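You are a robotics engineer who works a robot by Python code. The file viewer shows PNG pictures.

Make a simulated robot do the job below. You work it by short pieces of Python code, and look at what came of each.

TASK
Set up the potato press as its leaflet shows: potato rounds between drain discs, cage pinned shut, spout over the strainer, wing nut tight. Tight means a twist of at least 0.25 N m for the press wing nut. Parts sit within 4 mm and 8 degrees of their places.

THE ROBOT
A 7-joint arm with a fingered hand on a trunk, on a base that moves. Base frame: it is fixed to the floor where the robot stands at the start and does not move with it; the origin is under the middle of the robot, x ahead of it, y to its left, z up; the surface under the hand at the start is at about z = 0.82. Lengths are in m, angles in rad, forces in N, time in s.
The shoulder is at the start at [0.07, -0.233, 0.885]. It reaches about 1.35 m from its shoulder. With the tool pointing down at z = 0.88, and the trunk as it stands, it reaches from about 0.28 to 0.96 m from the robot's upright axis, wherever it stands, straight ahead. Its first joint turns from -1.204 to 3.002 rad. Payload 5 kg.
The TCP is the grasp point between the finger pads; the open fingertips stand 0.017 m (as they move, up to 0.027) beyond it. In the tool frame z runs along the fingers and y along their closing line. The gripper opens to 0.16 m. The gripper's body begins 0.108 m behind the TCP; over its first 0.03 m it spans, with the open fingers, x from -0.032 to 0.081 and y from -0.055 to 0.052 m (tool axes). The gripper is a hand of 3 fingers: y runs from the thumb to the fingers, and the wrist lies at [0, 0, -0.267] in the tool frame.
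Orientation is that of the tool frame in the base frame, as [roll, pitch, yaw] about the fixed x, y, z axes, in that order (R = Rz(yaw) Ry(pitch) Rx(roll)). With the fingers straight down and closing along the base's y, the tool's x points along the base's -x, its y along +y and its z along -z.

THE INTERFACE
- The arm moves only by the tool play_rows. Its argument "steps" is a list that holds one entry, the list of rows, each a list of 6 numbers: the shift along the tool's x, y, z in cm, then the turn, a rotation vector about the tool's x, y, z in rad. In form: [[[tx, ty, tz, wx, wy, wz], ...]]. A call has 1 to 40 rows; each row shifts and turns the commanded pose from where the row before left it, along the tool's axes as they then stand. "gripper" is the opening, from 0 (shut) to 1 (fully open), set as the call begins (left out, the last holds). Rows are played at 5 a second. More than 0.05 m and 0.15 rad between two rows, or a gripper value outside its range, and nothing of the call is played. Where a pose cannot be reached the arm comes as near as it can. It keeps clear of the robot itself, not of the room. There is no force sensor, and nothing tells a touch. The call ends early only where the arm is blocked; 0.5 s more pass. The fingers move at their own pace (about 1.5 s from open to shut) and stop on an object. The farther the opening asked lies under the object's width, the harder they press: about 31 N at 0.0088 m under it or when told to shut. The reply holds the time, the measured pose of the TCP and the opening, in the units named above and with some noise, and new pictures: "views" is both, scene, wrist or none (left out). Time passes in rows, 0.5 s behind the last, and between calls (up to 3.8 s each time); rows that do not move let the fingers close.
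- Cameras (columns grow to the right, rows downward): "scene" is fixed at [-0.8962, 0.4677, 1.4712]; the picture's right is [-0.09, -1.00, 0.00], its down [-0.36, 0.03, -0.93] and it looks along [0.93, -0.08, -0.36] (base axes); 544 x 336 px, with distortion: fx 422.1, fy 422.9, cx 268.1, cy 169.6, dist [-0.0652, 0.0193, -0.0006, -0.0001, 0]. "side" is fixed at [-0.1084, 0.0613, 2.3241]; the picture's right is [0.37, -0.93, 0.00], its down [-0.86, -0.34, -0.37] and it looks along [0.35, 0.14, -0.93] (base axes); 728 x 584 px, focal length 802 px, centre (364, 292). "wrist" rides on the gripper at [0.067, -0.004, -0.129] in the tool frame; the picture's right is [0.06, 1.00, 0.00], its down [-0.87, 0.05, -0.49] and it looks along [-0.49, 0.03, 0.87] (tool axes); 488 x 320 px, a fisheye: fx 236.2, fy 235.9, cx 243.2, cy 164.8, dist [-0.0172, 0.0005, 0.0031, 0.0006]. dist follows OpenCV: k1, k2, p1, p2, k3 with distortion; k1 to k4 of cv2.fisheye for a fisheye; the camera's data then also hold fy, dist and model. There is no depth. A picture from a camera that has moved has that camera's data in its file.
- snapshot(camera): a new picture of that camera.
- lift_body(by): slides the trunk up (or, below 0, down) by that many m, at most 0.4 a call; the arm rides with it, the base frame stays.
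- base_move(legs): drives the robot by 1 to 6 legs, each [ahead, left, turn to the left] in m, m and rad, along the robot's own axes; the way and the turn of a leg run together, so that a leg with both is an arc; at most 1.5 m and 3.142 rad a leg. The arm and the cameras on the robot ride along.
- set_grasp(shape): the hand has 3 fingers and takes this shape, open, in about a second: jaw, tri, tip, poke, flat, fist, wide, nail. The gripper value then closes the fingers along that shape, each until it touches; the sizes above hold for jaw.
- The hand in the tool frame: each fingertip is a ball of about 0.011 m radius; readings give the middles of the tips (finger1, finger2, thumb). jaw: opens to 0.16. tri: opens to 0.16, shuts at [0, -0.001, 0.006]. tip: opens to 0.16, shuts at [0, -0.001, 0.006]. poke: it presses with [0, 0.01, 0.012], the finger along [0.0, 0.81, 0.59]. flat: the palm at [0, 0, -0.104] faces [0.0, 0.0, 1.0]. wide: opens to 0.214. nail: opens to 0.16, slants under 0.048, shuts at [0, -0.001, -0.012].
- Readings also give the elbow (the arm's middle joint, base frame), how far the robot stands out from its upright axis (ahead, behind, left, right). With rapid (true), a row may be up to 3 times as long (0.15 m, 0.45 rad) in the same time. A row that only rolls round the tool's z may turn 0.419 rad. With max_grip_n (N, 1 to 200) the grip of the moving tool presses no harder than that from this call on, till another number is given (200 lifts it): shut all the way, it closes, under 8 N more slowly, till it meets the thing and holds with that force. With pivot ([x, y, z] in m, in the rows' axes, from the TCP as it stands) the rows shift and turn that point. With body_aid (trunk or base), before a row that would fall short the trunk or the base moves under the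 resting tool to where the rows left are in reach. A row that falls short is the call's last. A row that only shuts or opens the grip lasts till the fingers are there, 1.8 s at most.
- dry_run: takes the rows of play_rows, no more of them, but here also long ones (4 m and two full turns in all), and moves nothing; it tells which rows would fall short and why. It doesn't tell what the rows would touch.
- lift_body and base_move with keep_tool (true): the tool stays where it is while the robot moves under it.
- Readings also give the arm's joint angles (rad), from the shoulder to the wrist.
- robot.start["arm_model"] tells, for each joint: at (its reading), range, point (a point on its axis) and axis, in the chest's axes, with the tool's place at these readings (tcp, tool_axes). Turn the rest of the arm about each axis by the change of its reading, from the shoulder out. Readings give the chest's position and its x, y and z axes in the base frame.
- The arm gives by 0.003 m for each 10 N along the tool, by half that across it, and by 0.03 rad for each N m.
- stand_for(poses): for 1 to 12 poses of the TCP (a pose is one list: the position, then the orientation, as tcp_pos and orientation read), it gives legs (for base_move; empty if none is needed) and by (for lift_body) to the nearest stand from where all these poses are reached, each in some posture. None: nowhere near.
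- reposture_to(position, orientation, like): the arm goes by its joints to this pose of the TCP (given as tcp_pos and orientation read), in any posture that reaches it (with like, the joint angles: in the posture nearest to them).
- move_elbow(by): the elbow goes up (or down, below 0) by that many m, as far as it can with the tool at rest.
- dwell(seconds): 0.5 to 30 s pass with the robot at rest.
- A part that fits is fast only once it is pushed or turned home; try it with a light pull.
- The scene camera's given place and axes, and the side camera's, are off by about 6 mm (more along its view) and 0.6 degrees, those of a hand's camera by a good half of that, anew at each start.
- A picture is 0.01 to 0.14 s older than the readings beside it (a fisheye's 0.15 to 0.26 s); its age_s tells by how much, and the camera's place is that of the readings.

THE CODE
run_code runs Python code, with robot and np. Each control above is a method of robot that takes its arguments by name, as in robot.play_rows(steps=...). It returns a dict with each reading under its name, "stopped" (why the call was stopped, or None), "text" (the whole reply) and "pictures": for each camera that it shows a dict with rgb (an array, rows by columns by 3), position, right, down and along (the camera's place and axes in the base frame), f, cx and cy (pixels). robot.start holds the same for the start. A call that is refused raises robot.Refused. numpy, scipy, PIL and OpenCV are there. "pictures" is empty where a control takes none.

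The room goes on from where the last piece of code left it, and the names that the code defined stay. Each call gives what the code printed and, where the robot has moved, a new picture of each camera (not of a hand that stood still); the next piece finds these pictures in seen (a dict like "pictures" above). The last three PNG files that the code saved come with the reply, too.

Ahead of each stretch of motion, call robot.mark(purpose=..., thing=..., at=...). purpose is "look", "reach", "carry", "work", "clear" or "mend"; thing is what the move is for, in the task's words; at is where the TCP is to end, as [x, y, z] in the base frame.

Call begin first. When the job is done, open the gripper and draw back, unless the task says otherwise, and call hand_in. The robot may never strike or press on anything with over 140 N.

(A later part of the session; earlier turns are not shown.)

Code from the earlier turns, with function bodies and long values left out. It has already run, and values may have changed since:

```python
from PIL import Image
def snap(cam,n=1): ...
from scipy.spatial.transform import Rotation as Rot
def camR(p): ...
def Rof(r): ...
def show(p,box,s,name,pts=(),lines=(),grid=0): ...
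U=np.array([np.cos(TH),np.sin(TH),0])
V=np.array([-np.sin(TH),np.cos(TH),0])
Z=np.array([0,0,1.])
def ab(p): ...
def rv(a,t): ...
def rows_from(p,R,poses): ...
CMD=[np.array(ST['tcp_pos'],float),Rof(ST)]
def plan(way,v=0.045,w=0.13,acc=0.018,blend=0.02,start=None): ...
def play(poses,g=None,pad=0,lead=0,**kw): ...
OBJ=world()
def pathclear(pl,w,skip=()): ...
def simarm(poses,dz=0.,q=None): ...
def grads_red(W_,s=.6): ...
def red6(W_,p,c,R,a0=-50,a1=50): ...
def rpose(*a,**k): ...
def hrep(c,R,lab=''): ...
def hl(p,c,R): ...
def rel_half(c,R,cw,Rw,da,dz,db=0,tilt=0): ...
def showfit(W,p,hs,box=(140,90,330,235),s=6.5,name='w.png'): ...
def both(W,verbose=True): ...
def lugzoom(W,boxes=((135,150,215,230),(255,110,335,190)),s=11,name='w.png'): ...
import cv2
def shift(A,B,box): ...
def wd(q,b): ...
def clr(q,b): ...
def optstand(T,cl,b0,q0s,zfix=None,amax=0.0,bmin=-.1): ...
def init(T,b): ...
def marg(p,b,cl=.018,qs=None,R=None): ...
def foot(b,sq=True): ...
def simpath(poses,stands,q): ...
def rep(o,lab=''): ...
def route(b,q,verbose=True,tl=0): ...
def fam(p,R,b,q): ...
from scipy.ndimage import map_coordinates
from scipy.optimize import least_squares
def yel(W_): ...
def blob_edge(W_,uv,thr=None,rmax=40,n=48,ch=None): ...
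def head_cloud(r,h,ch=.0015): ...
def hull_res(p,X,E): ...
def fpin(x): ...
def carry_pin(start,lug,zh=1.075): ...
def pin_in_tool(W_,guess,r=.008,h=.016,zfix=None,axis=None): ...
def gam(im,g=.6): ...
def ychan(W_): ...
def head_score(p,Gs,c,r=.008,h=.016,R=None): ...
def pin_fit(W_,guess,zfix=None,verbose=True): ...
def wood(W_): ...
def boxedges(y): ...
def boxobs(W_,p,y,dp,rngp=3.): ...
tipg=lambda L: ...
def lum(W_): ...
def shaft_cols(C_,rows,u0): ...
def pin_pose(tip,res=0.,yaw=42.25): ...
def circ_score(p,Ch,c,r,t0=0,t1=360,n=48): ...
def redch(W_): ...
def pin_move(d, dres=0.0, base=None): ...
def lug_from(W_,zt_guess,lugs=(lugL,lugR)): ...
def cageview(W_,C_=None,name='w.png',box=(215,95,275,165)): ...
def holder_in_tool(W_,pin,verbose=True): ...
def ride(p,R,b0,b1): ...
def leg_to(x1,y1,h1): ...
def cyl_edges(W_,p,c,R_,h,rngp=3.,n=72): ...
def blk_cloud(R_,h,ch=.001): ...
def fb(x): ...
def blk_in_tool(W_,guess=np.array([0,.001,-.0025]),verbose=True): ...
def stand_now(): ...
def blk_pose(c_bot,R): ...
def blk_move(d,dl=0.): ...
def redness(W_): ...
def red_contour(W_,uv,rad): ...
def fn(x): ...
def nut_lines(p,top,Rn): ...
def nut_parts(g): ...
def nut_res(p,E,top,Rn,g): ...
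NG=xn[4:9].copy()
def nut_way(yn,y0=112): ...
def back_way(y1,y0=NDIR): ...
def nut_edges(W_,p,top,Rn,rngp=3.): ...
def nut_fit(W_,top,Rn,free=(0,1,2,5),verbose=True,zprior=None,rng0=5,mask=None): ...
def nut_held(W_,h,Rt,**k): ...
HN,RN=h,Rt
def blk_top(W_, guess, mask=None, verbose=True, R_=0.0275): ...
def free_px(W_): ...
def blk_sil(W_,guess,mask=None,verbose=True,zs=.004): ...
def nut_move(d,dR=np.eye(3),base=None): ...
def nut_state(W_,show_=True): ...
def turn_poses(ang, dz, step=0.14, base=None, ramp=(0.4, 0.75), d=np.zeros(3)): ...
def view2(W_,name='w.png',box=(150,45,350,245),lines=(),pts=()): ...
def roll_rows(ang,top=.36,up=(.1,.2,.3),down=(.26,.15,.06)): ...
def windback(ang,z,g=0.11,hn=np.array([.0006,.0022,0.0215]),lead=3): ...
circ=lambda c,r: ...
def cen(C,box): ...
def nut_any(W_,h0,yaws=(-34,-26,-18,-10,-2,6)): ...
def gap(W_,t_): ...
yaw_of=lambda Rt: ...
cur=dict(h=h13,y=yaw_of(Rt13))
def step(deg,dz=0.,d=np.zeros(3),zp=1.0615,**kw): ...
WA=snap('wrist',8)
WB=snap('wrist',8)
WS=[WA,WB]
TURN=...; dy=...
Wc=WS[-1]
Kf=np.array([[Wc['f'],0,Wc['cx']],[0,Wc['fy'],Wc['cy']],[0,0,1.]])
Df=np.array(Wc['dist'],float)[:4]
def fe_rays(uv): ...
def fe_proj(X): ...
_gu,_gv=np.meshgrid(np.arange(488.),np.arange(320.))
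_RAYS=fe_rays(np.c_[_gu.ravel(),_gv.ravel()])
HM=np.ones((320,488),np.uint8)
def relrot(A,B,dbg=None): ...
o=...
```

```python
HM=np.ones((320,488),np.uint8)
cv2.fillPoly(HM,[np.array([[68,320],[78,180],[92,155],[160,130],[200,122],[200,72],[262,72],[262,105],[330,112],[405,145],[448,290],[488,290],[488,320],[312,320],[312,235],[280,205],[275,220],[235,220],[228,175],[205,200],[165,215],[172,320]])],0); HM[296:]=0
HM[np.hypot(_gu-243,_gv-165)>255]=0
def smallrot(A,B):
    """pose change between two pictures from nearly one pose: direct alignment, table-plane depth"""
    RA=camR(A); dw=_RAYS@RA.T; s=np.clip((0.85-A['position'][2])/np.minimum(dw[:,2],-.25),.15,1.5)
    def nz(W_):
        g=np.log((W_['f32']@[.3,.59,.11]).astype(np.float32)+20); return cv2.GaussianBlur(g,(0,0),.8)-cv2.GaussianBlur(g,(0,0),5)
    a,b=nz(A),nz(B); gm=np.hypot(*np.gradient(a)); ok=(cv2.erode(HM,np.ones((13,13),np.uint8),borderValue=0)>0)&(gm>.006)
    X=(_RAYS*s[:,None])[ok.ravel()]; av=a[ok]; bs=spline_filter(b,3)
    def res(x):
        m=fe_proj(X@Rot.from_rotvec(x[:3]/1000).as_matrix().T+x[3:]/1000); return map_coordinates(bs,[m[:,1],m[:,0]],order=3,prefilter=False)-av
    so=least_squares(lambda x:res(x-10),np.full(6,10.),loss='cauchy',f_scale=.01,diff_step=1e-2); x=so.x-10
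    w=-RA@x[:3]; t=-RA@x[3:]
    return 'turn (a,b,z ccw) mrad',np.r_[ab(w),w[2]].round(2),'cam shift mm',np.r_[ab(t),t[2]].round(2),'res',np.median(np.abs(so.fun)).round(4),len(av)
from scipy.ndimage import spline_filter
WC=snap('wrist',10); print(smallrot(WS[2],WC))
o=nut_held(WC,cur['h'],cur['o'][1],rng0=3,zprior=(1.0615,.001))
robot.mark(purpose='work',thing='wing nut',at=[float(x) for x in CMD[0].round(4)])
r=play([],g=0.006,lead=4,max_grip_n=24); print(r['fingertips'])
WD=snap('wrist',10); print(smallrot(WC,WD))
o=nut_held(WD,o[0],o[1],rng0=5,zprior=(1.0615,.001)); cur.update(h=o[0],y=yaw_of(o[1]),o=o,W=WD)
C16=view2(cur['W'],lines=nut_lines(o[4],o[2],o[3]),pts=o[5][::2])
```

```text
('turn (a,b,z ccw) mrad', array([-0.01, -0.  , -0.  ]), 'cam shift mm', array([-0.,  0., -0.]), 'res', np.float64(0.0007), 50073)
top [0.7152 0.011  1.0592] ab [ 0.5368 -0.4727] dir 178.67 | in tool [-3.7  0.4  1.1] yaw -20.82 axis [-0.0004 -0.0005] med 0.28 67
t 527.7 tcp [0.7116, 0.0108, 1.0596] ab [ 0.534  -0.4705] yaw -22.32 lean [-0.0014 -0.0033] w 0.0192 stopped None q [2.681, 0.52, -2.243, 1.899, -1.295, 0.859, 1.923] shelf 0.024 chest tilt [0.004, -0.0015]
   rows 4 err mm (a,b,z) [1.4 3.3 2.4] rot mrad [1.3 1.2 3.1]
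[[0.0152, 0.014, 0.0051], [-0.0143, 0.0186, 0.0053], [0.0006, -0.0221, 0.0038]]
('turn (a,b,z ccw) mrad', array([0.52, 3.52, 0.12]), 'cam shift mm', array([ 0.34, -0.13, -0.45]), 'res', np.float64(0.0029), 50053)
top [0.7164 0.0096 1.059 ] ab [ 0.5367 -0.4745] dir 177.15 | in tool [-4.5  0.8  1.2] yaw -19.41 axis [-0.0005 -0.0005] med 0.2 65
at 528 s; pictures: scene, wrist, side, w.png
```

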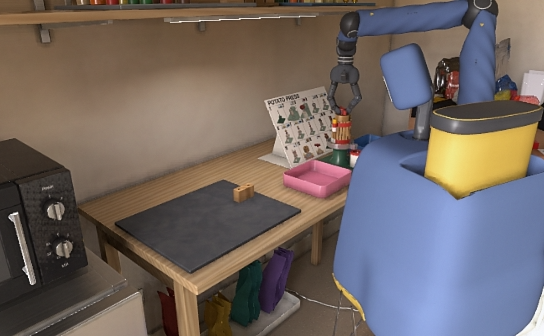

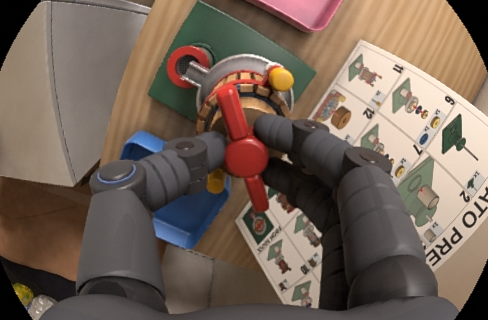

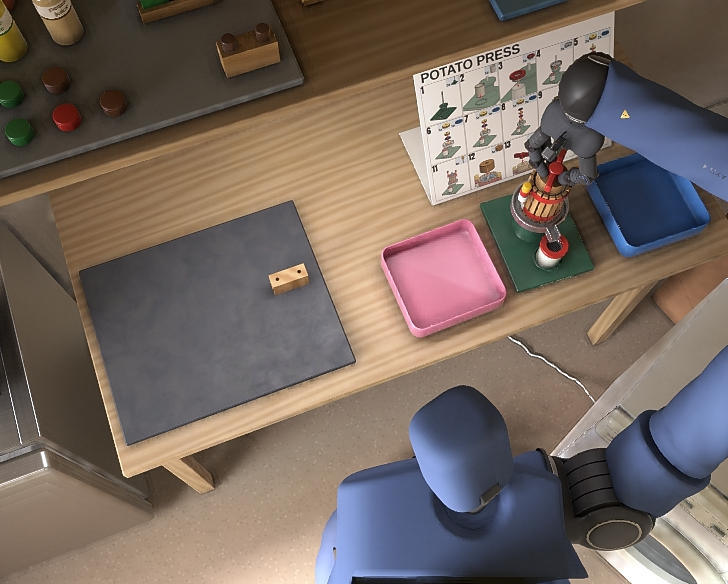

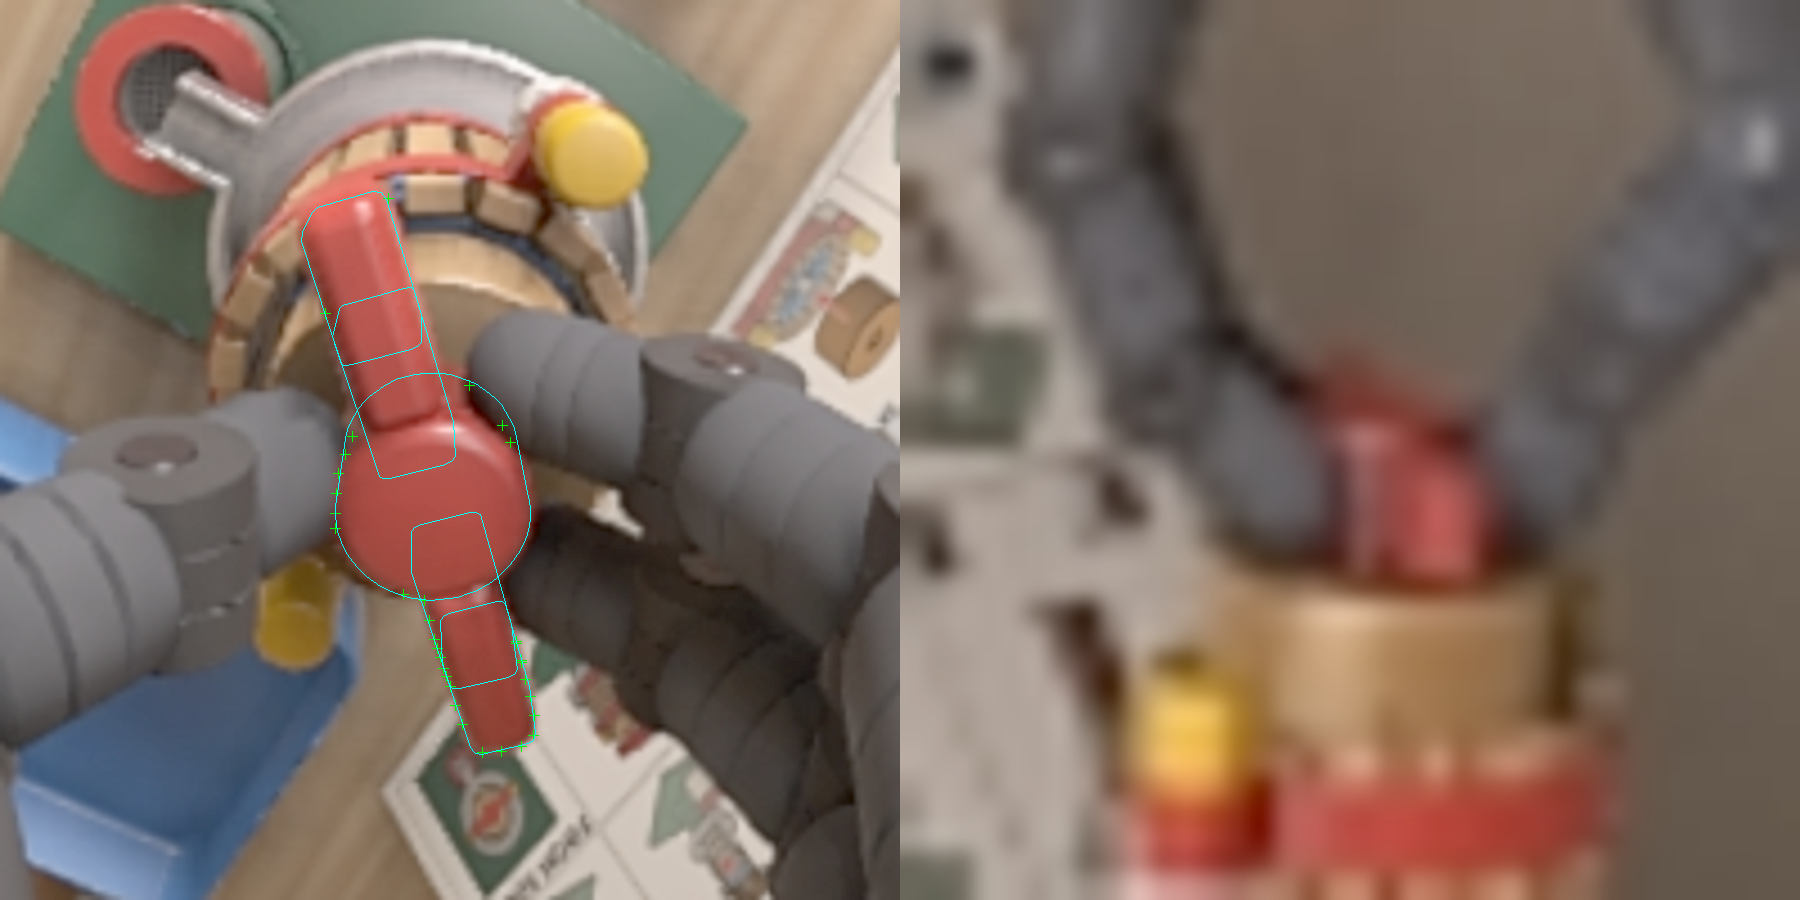

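```python
def tstep(deg,**kw):
    P=turn_poses(np.radians(deg),0.,step=0.11,ramp=(0.75,))
    r=play(P,pad=3,**kw); W_=snap('wrist',8); best=None
    for y in (cur['y']-deg*.95,cur['y']-deg*.6,cur['y']-deg*.3,cur['y']):
        try: o=nut_held(W_,cur['h'],rv(Z,np.radians(y-3.7))@RN,rng0=5,verbose=False,zprior=(1.061,.001))
        except Exception as e: continue
        e=nut_res(o[4],o[5],o[2],o[3],NG); sc=(np.abs(e)<.6).sum()
        if best is None or sc>best[0]: best=(sc,o)
    o=nut_held(W_,best[1][0],best[1][1],rng0=3,zprior=(1.061,.001)); y=yaw_of(o[1]); dy=y-cur['y']; Wp=cur['W']; cur.update(h=o[0],y=y,o=o,W=W_)
    rr=relrot(Wp,W_); print('   step',deg,'nut turned',round(deg+dy,1),'in-tool yaw',round(y,1),'tips',r['fingertips'],'left',r["joints allow a turn about the tool's z of"][0]); print('   more give mrad',round(1000*(np.radians(deg)-rr[0]),2),rr[1:])
    return dy,r
dy,r=tstep(15); TURN+=15+dy; WE=cur['W']
o=cur['o']; C16=view2(cur['W'],lines=nut_lines(o[4],o[2],o[3]),pts=o[5][::2])
```

```text
t 529.0 tcp [0.7115, 0.0125, 1.0594] ab [ 0.5351 -0.4691] yaw -37.22 lean [-0.0032 -0.0009] w 0.0188 stopped None q [2.658, 0.536, -2.206, 1.895, -1.332, 0.846, 2.178] shelf 0.022 chest tilt [0.0043, -0.0016]
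   rows 6 err mm (a,b,z) [2.7 4.1 2.2] rot mrad [3.7 0.2 4.9]
top [0.7152 0.0092 1.0582] ab [ 0.5356 -0.4741] dir 163.75 | in tool [-4.3  0.5  1.2] yaw -20.92 axis [0.0003 0.    ] med 0.22 73
   step 15 nut turned 13.5 in-tool yaw -20.9 tips [[0.0146, 0.0132, 0.0057], [-0.0143, 0.0186, 0.0053], [0.0006, -0.0221, 0.0038]] left 0.698
   more give mrad 2.55 (90, np.float64(0.8444444444444444), array([ 3.8,  2.3,  2.3, -3.9,  0.4,  0.8]), array([-1.4,  0.8]))
at 529 s; pictures: scene, wrist, side, w.png
```

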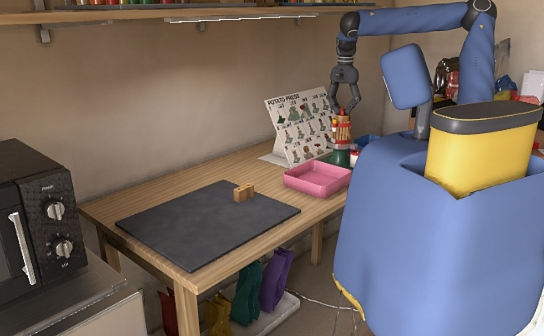

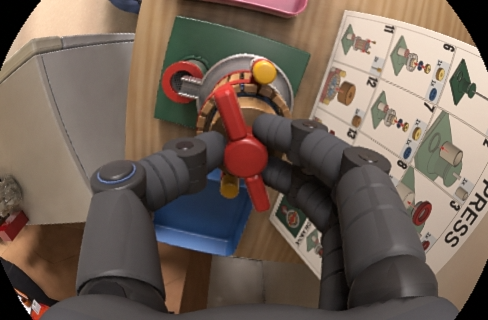

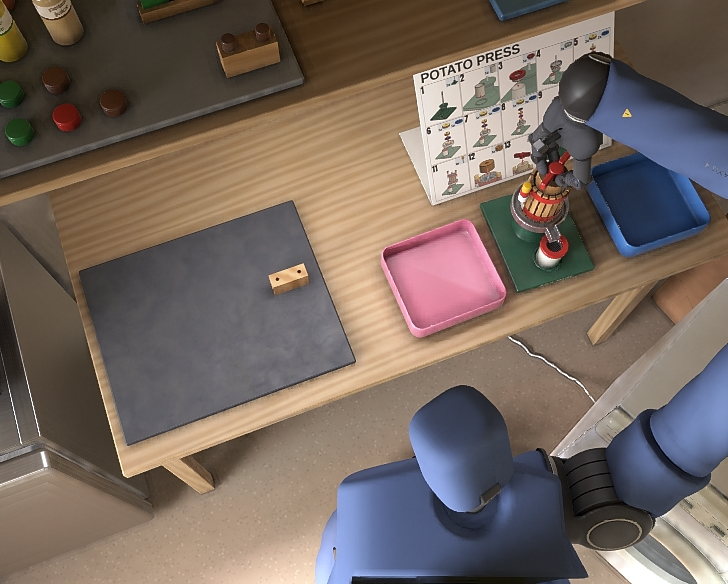

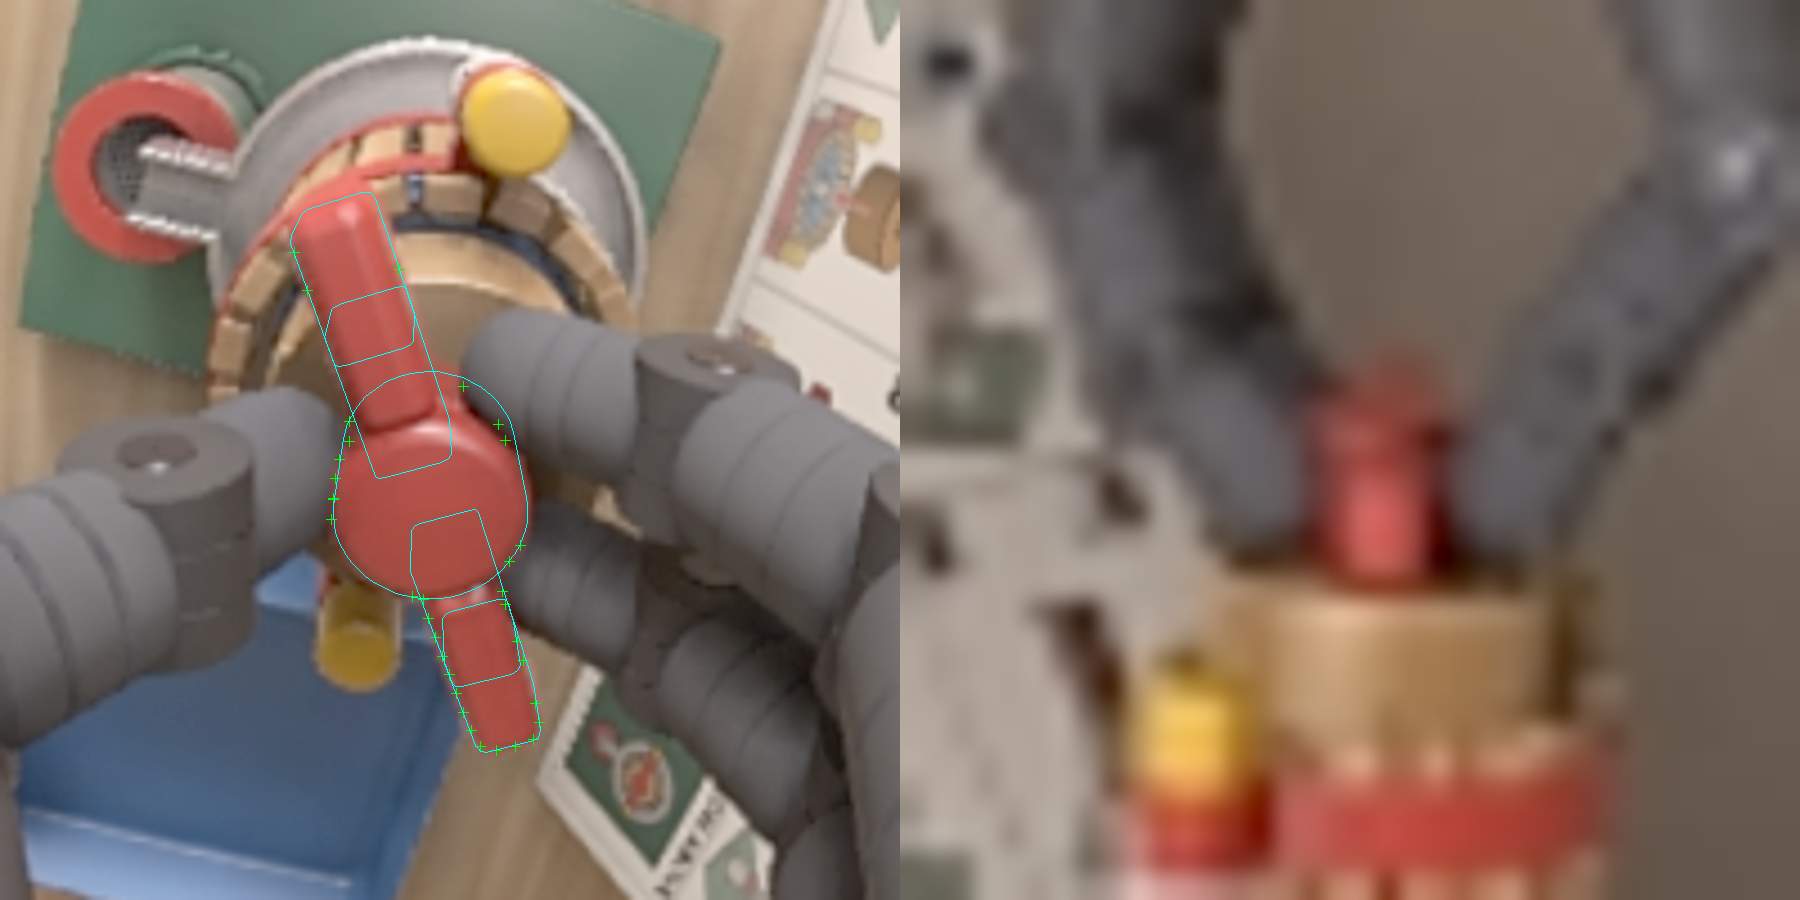

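```python
dy,r=tstep(18); TURN+=18+dy; WF=cur['W']
o=cur['o']; C16=view2(cur['W'],lines=nut_lines(o[4],o[2],o[3]),pts=o[5][::2])
```

```text
t 530.5 tcp [0.7114, 0.0133, 1.0599] ab [ 0.5355 -0.4685] yaw -54.69 lean [-0.0021 -0.0015] w 0.0188 stopped None q [2.642, 0.543, -2.18, 1.892, -1.356, 0.836, 2.477] shelf 0.021 chest tilt [0.0042, -0.0009]
   rows 7 err mm (a,b,z) [3.3 4.2 2.7] rot mrad [ 1.6 -0.7 14.1]
top [0.7147 0.008  1.0585] ab [ 0.5344 -0.4747] dir 151.27 | in tool [-6.4  0.3  2.5] yaw -25.9 axis [ 0.0004 -0.0001] med 0.37 63
   step 18 nut turned 13.0 in-tool yaw -25.9 tips [[0.0152, 0.0119, 0.0052], [-0.015, 0.0215, 0.0071], [0.0006, -0.0221, 0.0038]] left 0.524
   more give mrad 9.06 (96, np.float64(0.8125), array([-2.5, -1.8, -1.3, -5.4,  0.7, -0.5]), array([-0. , -1.4]))
at 531 s; pictures: scene, wrist, side, w.png
```

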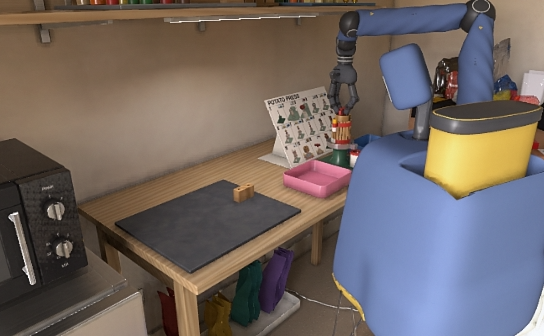

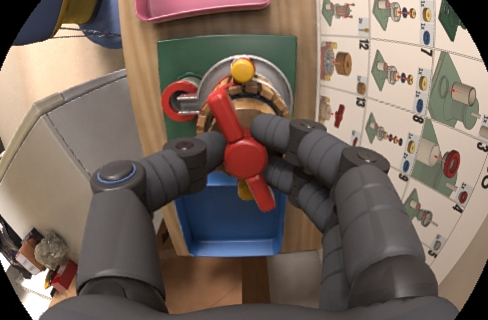

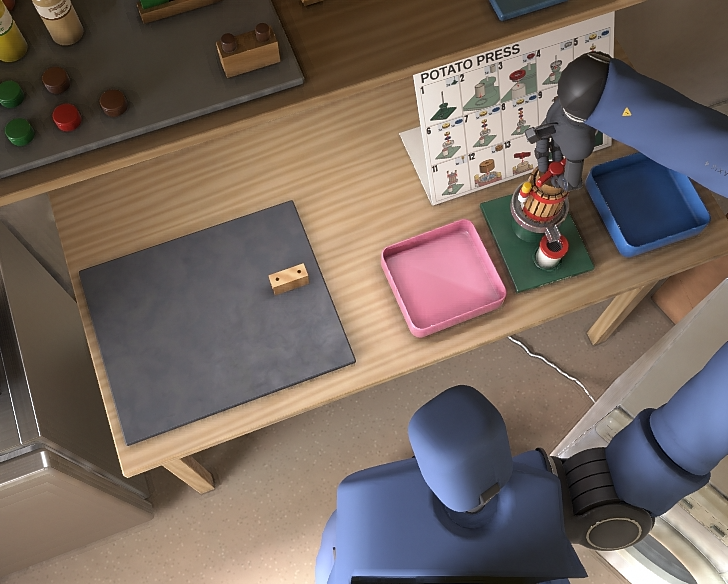

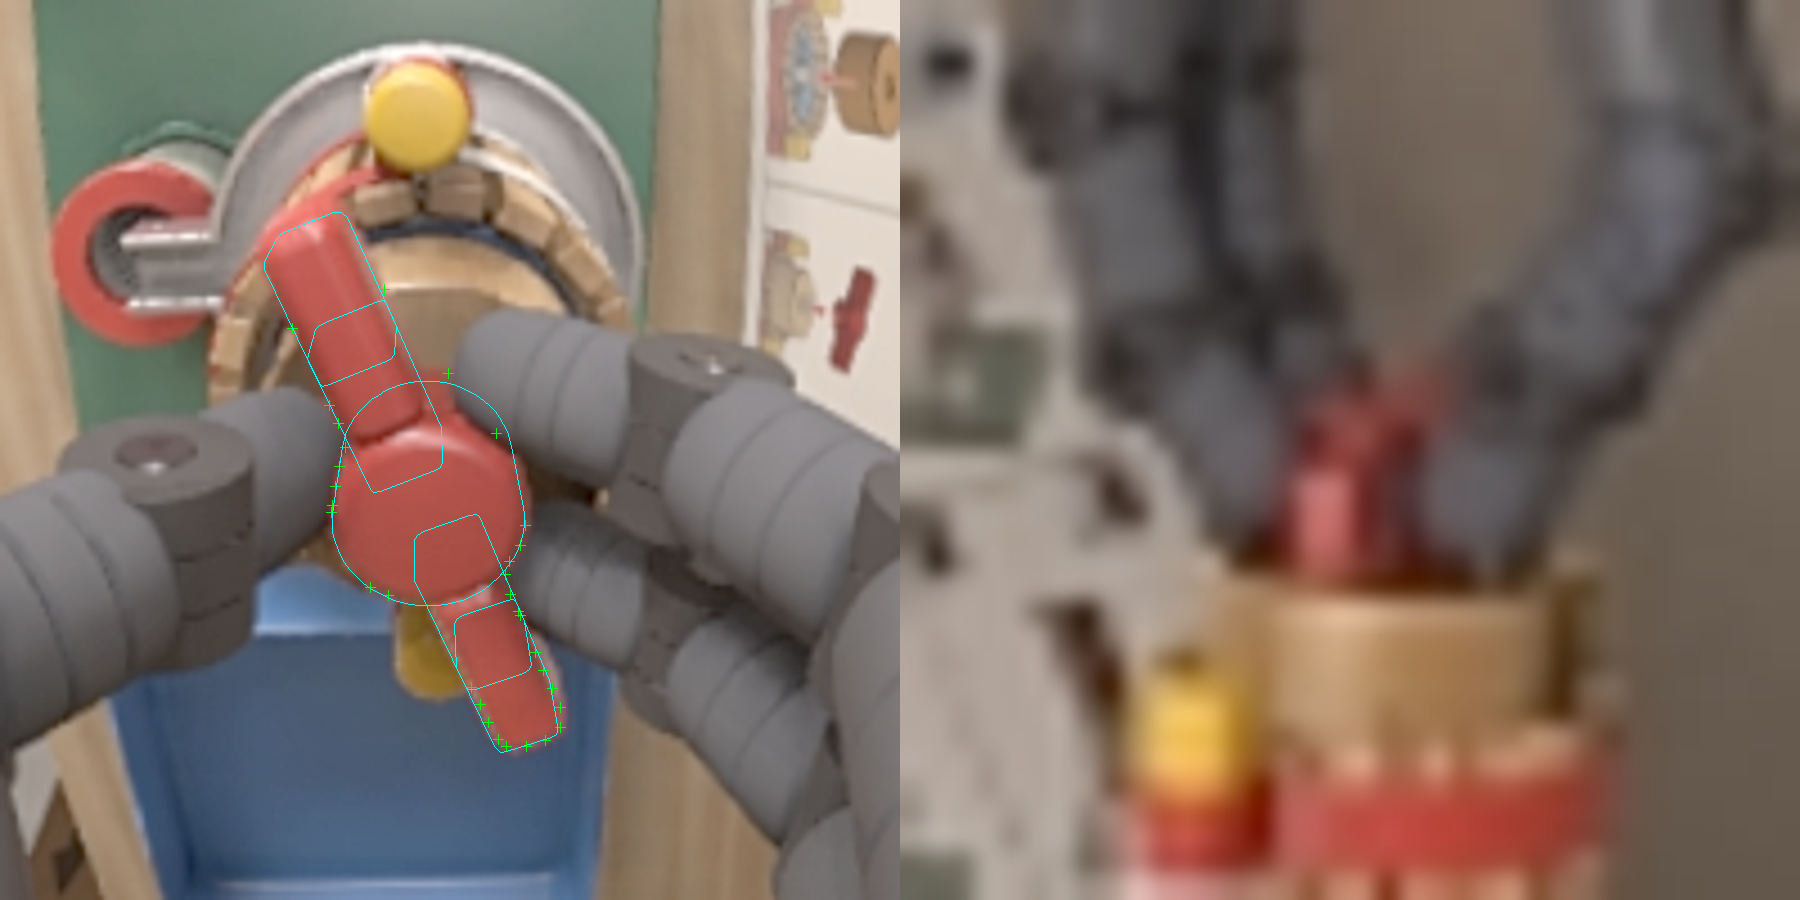

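```python
dy,r=tstep(8); TURN+=8+dy; WG=cur['W']
o=cur['o']; C16=view2(cur['W'],lines=nut_lines(o[4],o[2],o[3]),pts=o[5][::2])
```

```text
t 531.7 tcp [0.7117, 0.0145, 1.0603] ab [ 0.5366 -0.4678] yaw -62.54 lean [-0.0041  0.0001] w 0.0185 stopped None q [2.639, 0.545, -2.176, 1.89, -1.36, 0.836, 2.613] shelf 0.02 chest tilt [0.0043, -0.0008]
   rows 5 err mm (a,b,z) [4.3 4.6 3.1] rot mrad [ 3.7 -0.5 16.7]
top [0.7128 0.0109 1.063 ] ab [ 0.535  -0.4712] dir 145.96 | in tool [-3.8 -0.2 -1.2] yaw -28.41 axis [-0.0001 -0.0003] med 0.35 94
   step 8 nut turned 5.5 in-tool yaw -28.4 tips [[0.0152, 0.0119, 0.0052], [-0.015, 0.0215, 0.0071], [0.0006, -0.0221, 0.0038]] left 0.349
   more give mrad 3.13 (140, np.float64(0.85), array([ 2.1,  0.6,  0.3, -3.1,  0.6, -0.4]), array([0.9, 3.2]))
at 532 s; pictures: scene, wrist, side, w.png
```

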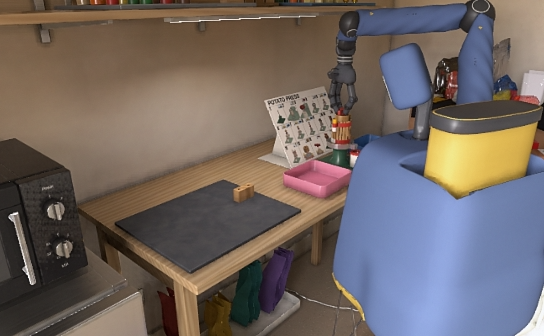

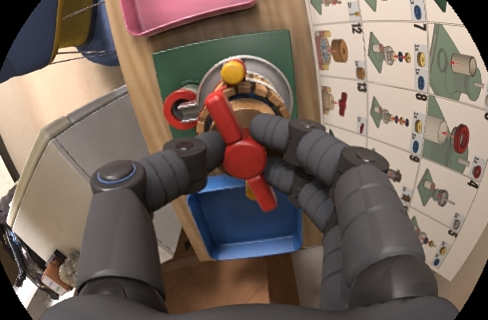

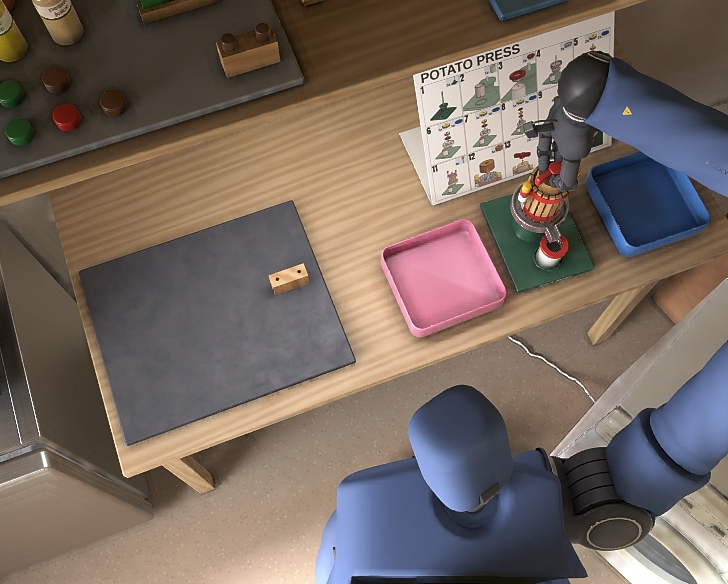

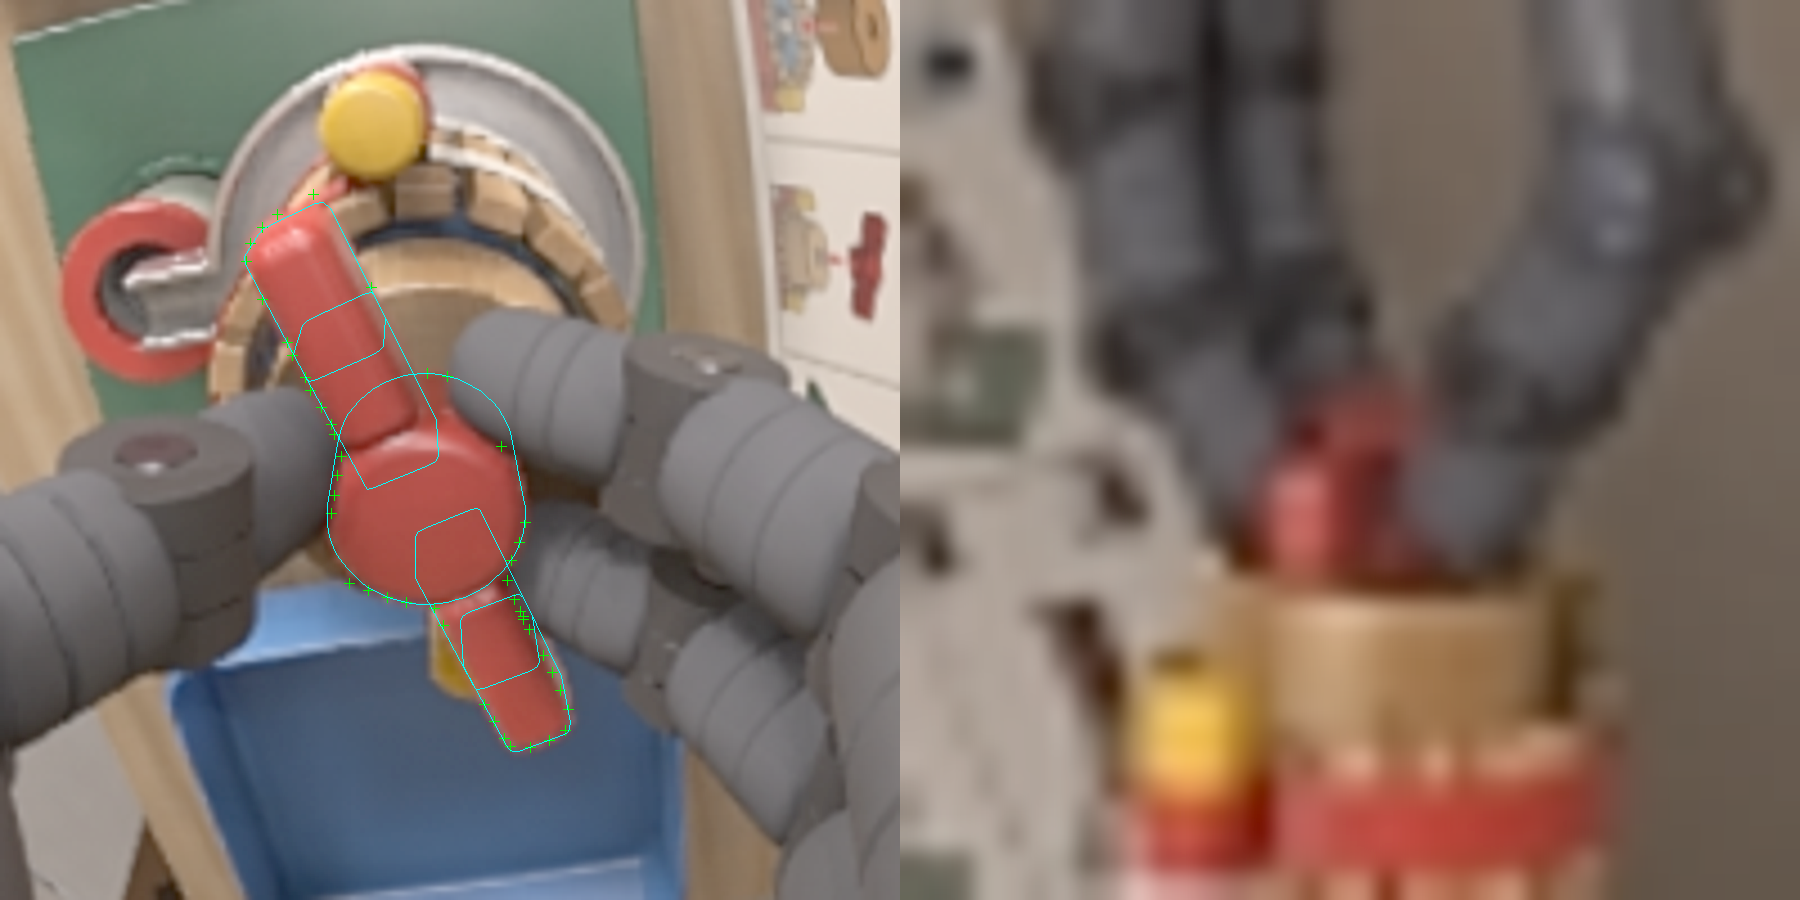

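```python
robot.mark(purpose='clear',thing='wing nut',at=[float(x) for x in CMD[0].round(4)])
r=play([],g=0.085,lead=1,pad=2)
WH=snap('wrist',10)
HM0=HM.copy()
cv2.fillPoly(HM,[np.array([[45,320],[52,180],[75,150],[130,120],[200,120],[200,320]]),np.array([[290,110],[380,105],[445,160],[460,320],[290,320]])],0)
print(smallrot(WG,WH)); print(relrot(WG,WH,'x.png'))
o=nut_held(WH,cur['h'],cur['o'][1],rng0=6,zprior=(1.061,.002)); o=nut_held(WH,o[0],o[1],rng0=3,zprior=(1.061,.002))
print('gap',gap(WH,o[2]))
C17=view2(WH,lines=nut_lines(o[4],o[2],o[3]),pts=o[5][::2])
```

```text
t 533.5 tcp [0.7126, 0.0111, 1.0611] ab [ 0.5349 -0.4709] yaw -63.35 lean [-0.0054 -0.0061] w 0.0843 stopped None q [2.639, 0.543, -2.178, 1.888, -1.367, 0.838, 2.621] shelf 0.019 chest tilt [0.0045, -0.002]
   rows 3 err mm (a,b,z) [2.7 1.5 3.9] rot mrad [-0.1  4.7  2.7]
('turn (a,b,z ccw) mrad', array([ -3.11,   3.35, -19.94]), 'cam shift mm', array([-0.39, -3.04,  0.04]), 'res', np.float64(0.0095), 46905)
(np.float64(0.01714251046175856), 181, np.float64(0.8066298342541437), array([-1.7,  1.9, -0.5,  0.9, -2.7,  0.9]), array([-1.5,  3.9]))
top [0.7132 0.0119 1.0614] ab [ 0.5359 -0.4707] dir 145.4 | in tool [-0.1  0.3 -1.4] yaw -28.76 axis [-0.0001 -0.0003] med 0.35 61
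top [0.7132 0.0119 1.0614] ab [ 0.5359 -0.4707] dir 145.42 | in tool [-0.1  0.3 -1.4] yaw -28.77 axis [-0.0001 -0.0003] med 0.35 62
gap -0.97
at 534 s; pictures: scene, wrist, side, x.png, w.png
```

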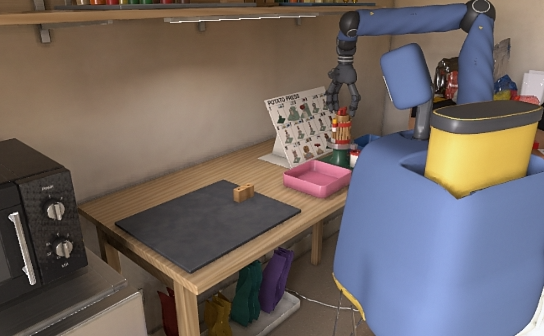

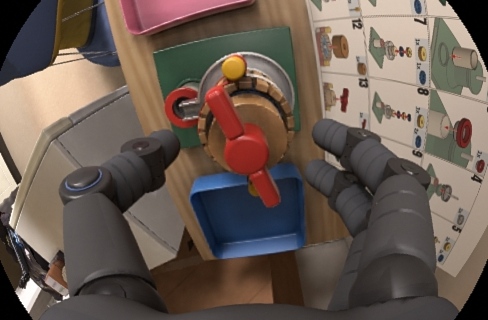

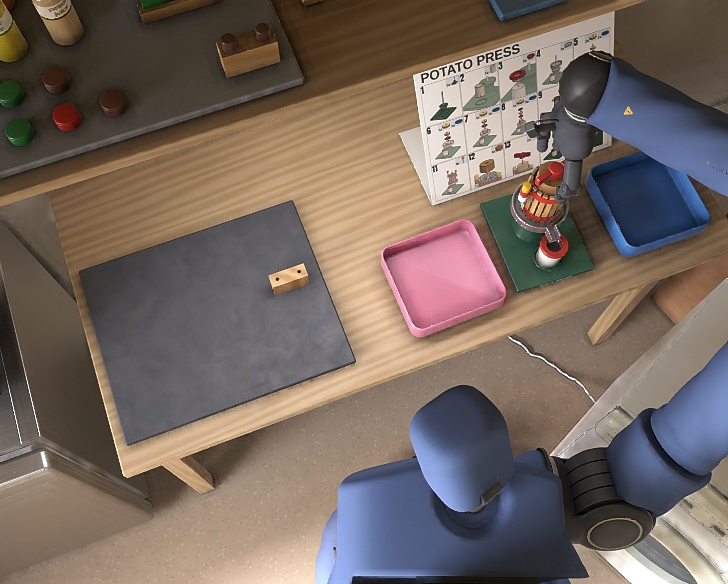

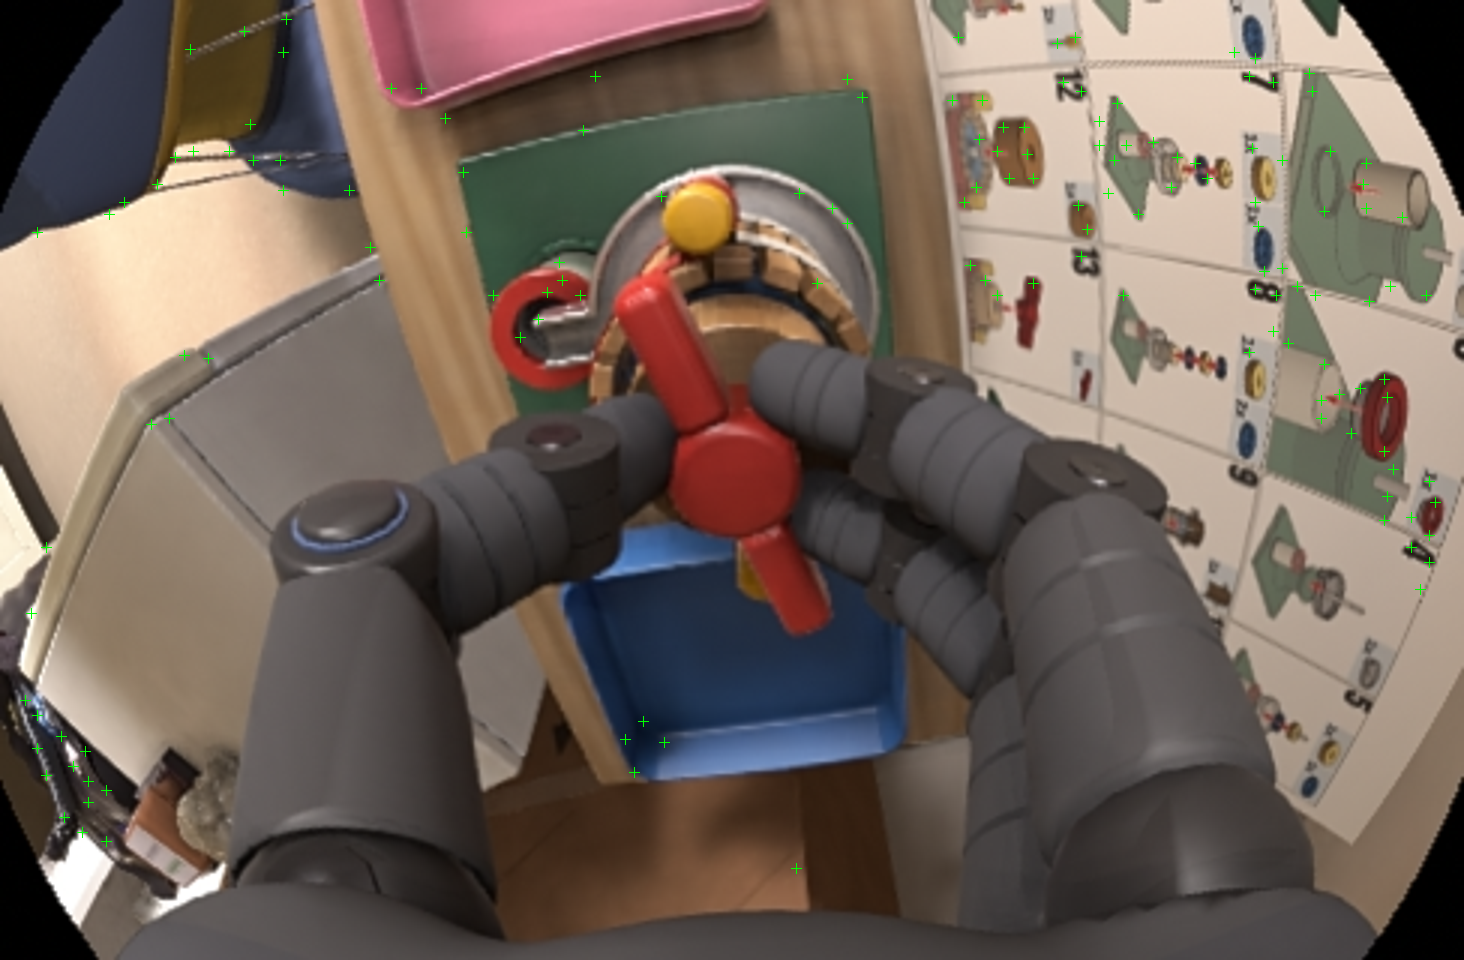

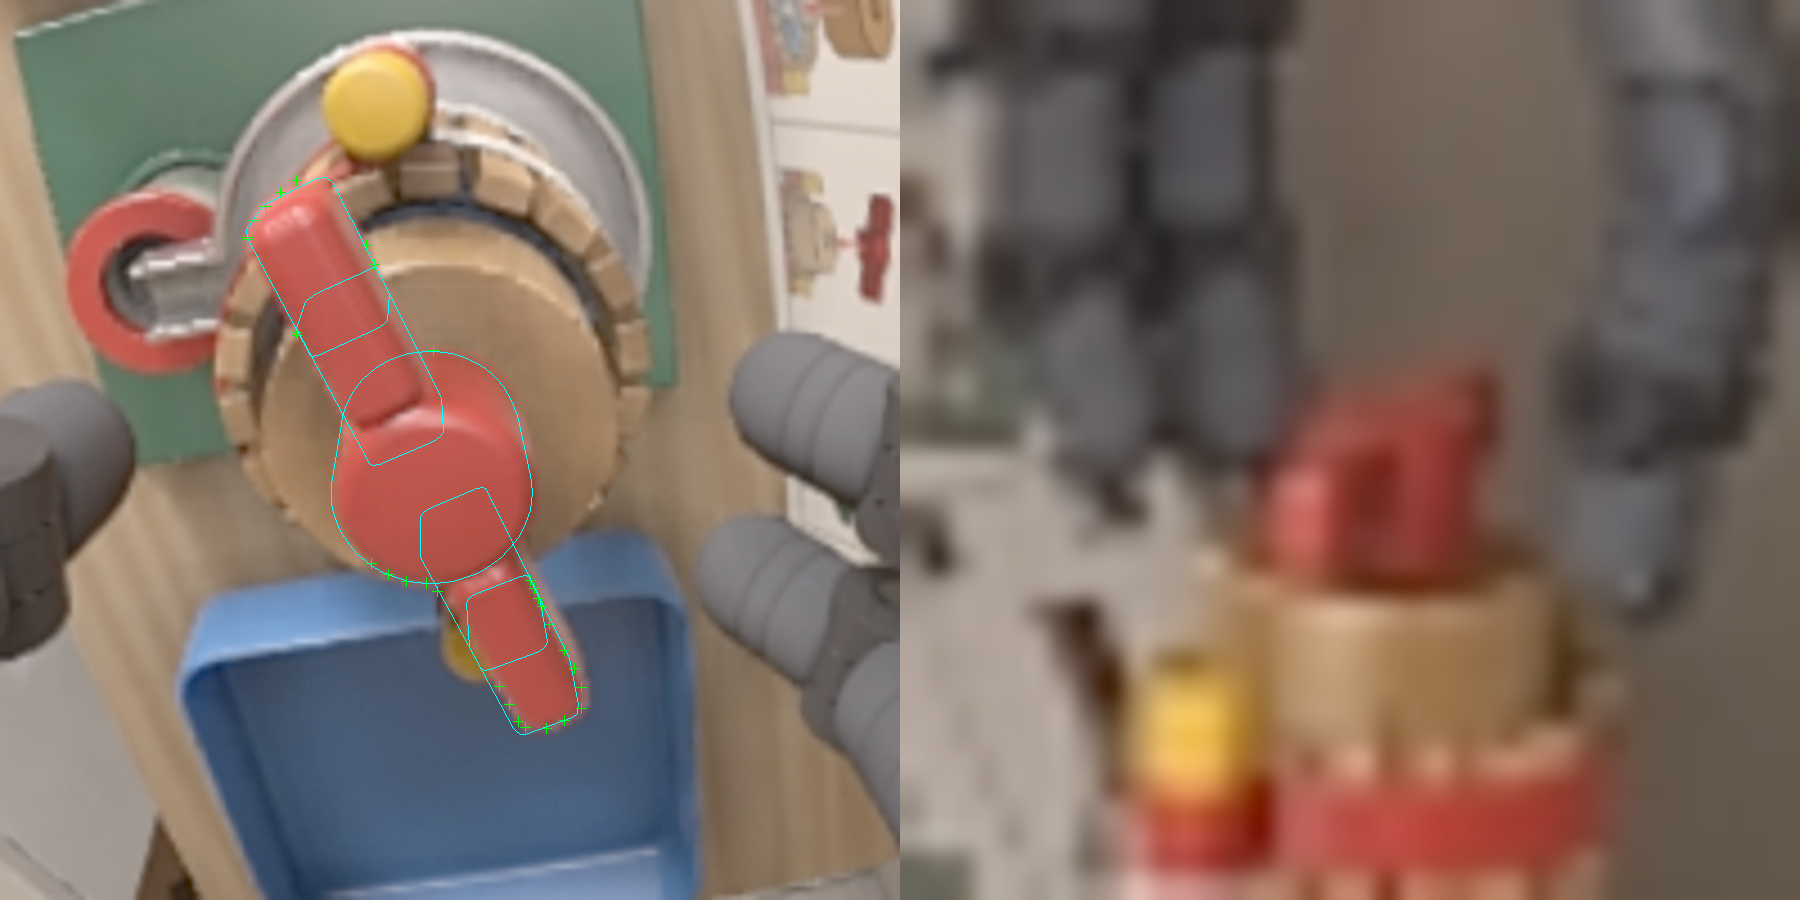

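```python
tN,RNw=o[2],o[3]
pts=[]
for x in np.arange(-.044,.0441,.003):
    for y in (-.0054,0,.0054):
        for z in (0,-.0075,-.015): pts.append([x,y,z])
for a in np.linspace(0,2*np.pi,30):
    for z in (0,-.008,-.016,-.0237): pts.append([.0136*np.cos(a),.0136*np.sin(a),z])
OBJ['nutF']=tN+np.array(pts)@RNw.T
p0,R0=CMD[0].copy(),CMD[1]
print(ab(p0),p0[2])
for way in ([(p0+Z*.022-U*.010+V*.012,R0),(p0+Z*.045-U*.06+V*.05,R0),(p0+Z*.08-U*.17+V*.12,R0)],
            [(p0+Z*.026-U*.012+V*.006,R0),(p0+Z*.05-U*.07+V*.03,R0),(p0+Z*.085-U*.17+V*.10,R0)]):
    P=plan(way,v=.035,acc=.008,blend=.006)
    sa=simarm(P); print(len(P),[round(float(x[0]),3) for x in sa],sa[-1][1].round(2)); print(pathclear(P,0.085,skip=('nut','nutP','rod')))
    print(robot.dry_run(steps=[rows_from(CMD[0],CMD[1],P)])['text'].split('\nfingertips')[0])
```

```text
[ 0.5323 -0.4724] 1.0572
10 [0.025, 0.025, 0.026, 0.036, 0.055, 0.078, 0.101, 0.119, 0.132, 0.138] [ 2.85  0.62 -1.93  2.16 -1.39  1.08  2.92]
[(0.0148, 'blockP'), (0.0124, 'nutF'), (0.0073, 'nutF'), (0.0109, 'nutF'), (0.0214, 'nutF'), (0.0397, 'nutF'), (0.065, 'nutF'), (0.0908, 'nutF'), (0.1106, 'nutF'), (0.1231, 'nutF')]
every row is in reach
10 [0.025, 0.024, 0.024, 0.038, 0.058, 0.081, 0.103, 0.12, 0.132, 0.137] [ 2.87  0.63 -1.97  2.14 -1.43  1.08  2.85]
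[(0.0148, 'blockP'), (0.0113, 'nutF'), (0.009, 'nutF'), (0.0139, 'nutF'), (0.0246, 'nutF'), (0.0411, 'nutF'), (0.0662, 'nutF'), (0.0914, 'nutF'), (0.1092, 'nutF'), (0.1206, 'nutF')]
every row is in reach
at 534 s; pictures: scene, wrist, side
```

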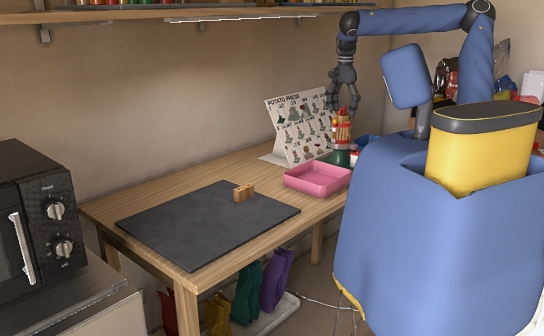

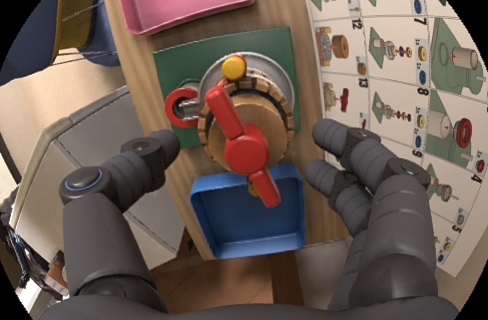

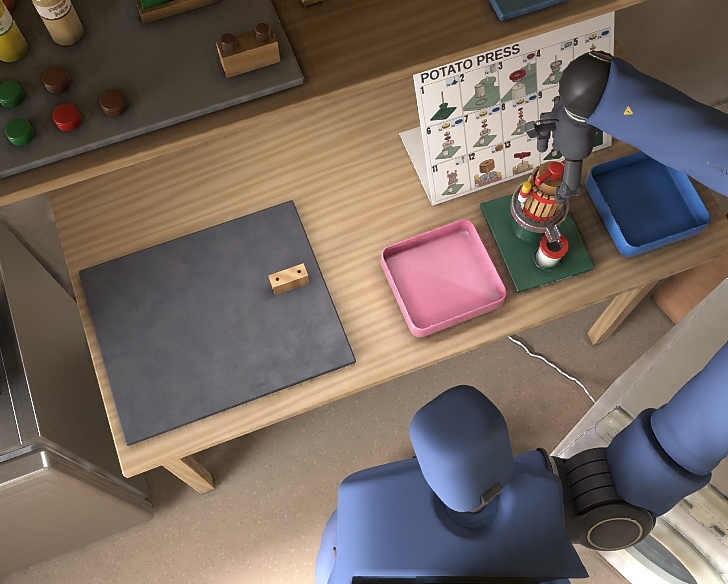

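```python
way=[(p0+Z*.027-U*.012+V*.006,R0),(p0+Z*.052-U*.07+V*.03,R0),(p0+Z*.085-U*.17+V*.10,rv(Z,.25)@R0)]
P=plan(way,v=.035,acc=.008,blend=.006)
sa=simarm(P); print([round(float(x[0]),3) for x in sa]); print(min(pathclear(P,0.12,skip=('nut','nutP','rod'))),min(pathclear(P,0.085,skip=('nut','nutP','rod'))))
robot.mark(purpose='clear',thing='wing nut',at=[float(x) for x in P[-1][0].round(4)])
r=play(P,g=0.13,pad=2)
Cs=snap('side',16); Cc=snap('scene',16); Wz=snap('wrist',8)
I=Image.new('RGB',(1900,1000))
I.paste(gam(show(Cs,(470,150,610,300),6.6,None)),(0,0)); I.paste(gam(show(Cc,(310,92,380,172),12.5,None),.8),(960,0)); I.save('w.png')
gam(show(Wz,(0,0,488,320),3.5,None)).save('x.png')
```

```text
[0.024, 0.023, 0.023, 0.037, 0.057, 0.08, 0.102, 0.12, 0.132, 0.138]
(0.0182, 'nutF') (0.0098, 'nutF')
t 536.3 tcp [0.5188, -0.031, 1.1458] ab [ 0.3632 -0.3718] yaw -49.25 lean [ 0.0022 -0.0034] w 0.1294 stopped None q [2.925, 0.6, -2.051, 2.14, -1.36, 1.093, 2.601] shelf 0.137 chest tilt [0.0034, -0.0025]
   rows 12 err mm (a,b,z) [0.9 0.6 3.6] rot mrad [-2.4 -2.4 -1.3]
at 536 s; pictures: scene, wrist, side, w.png, x.png
```

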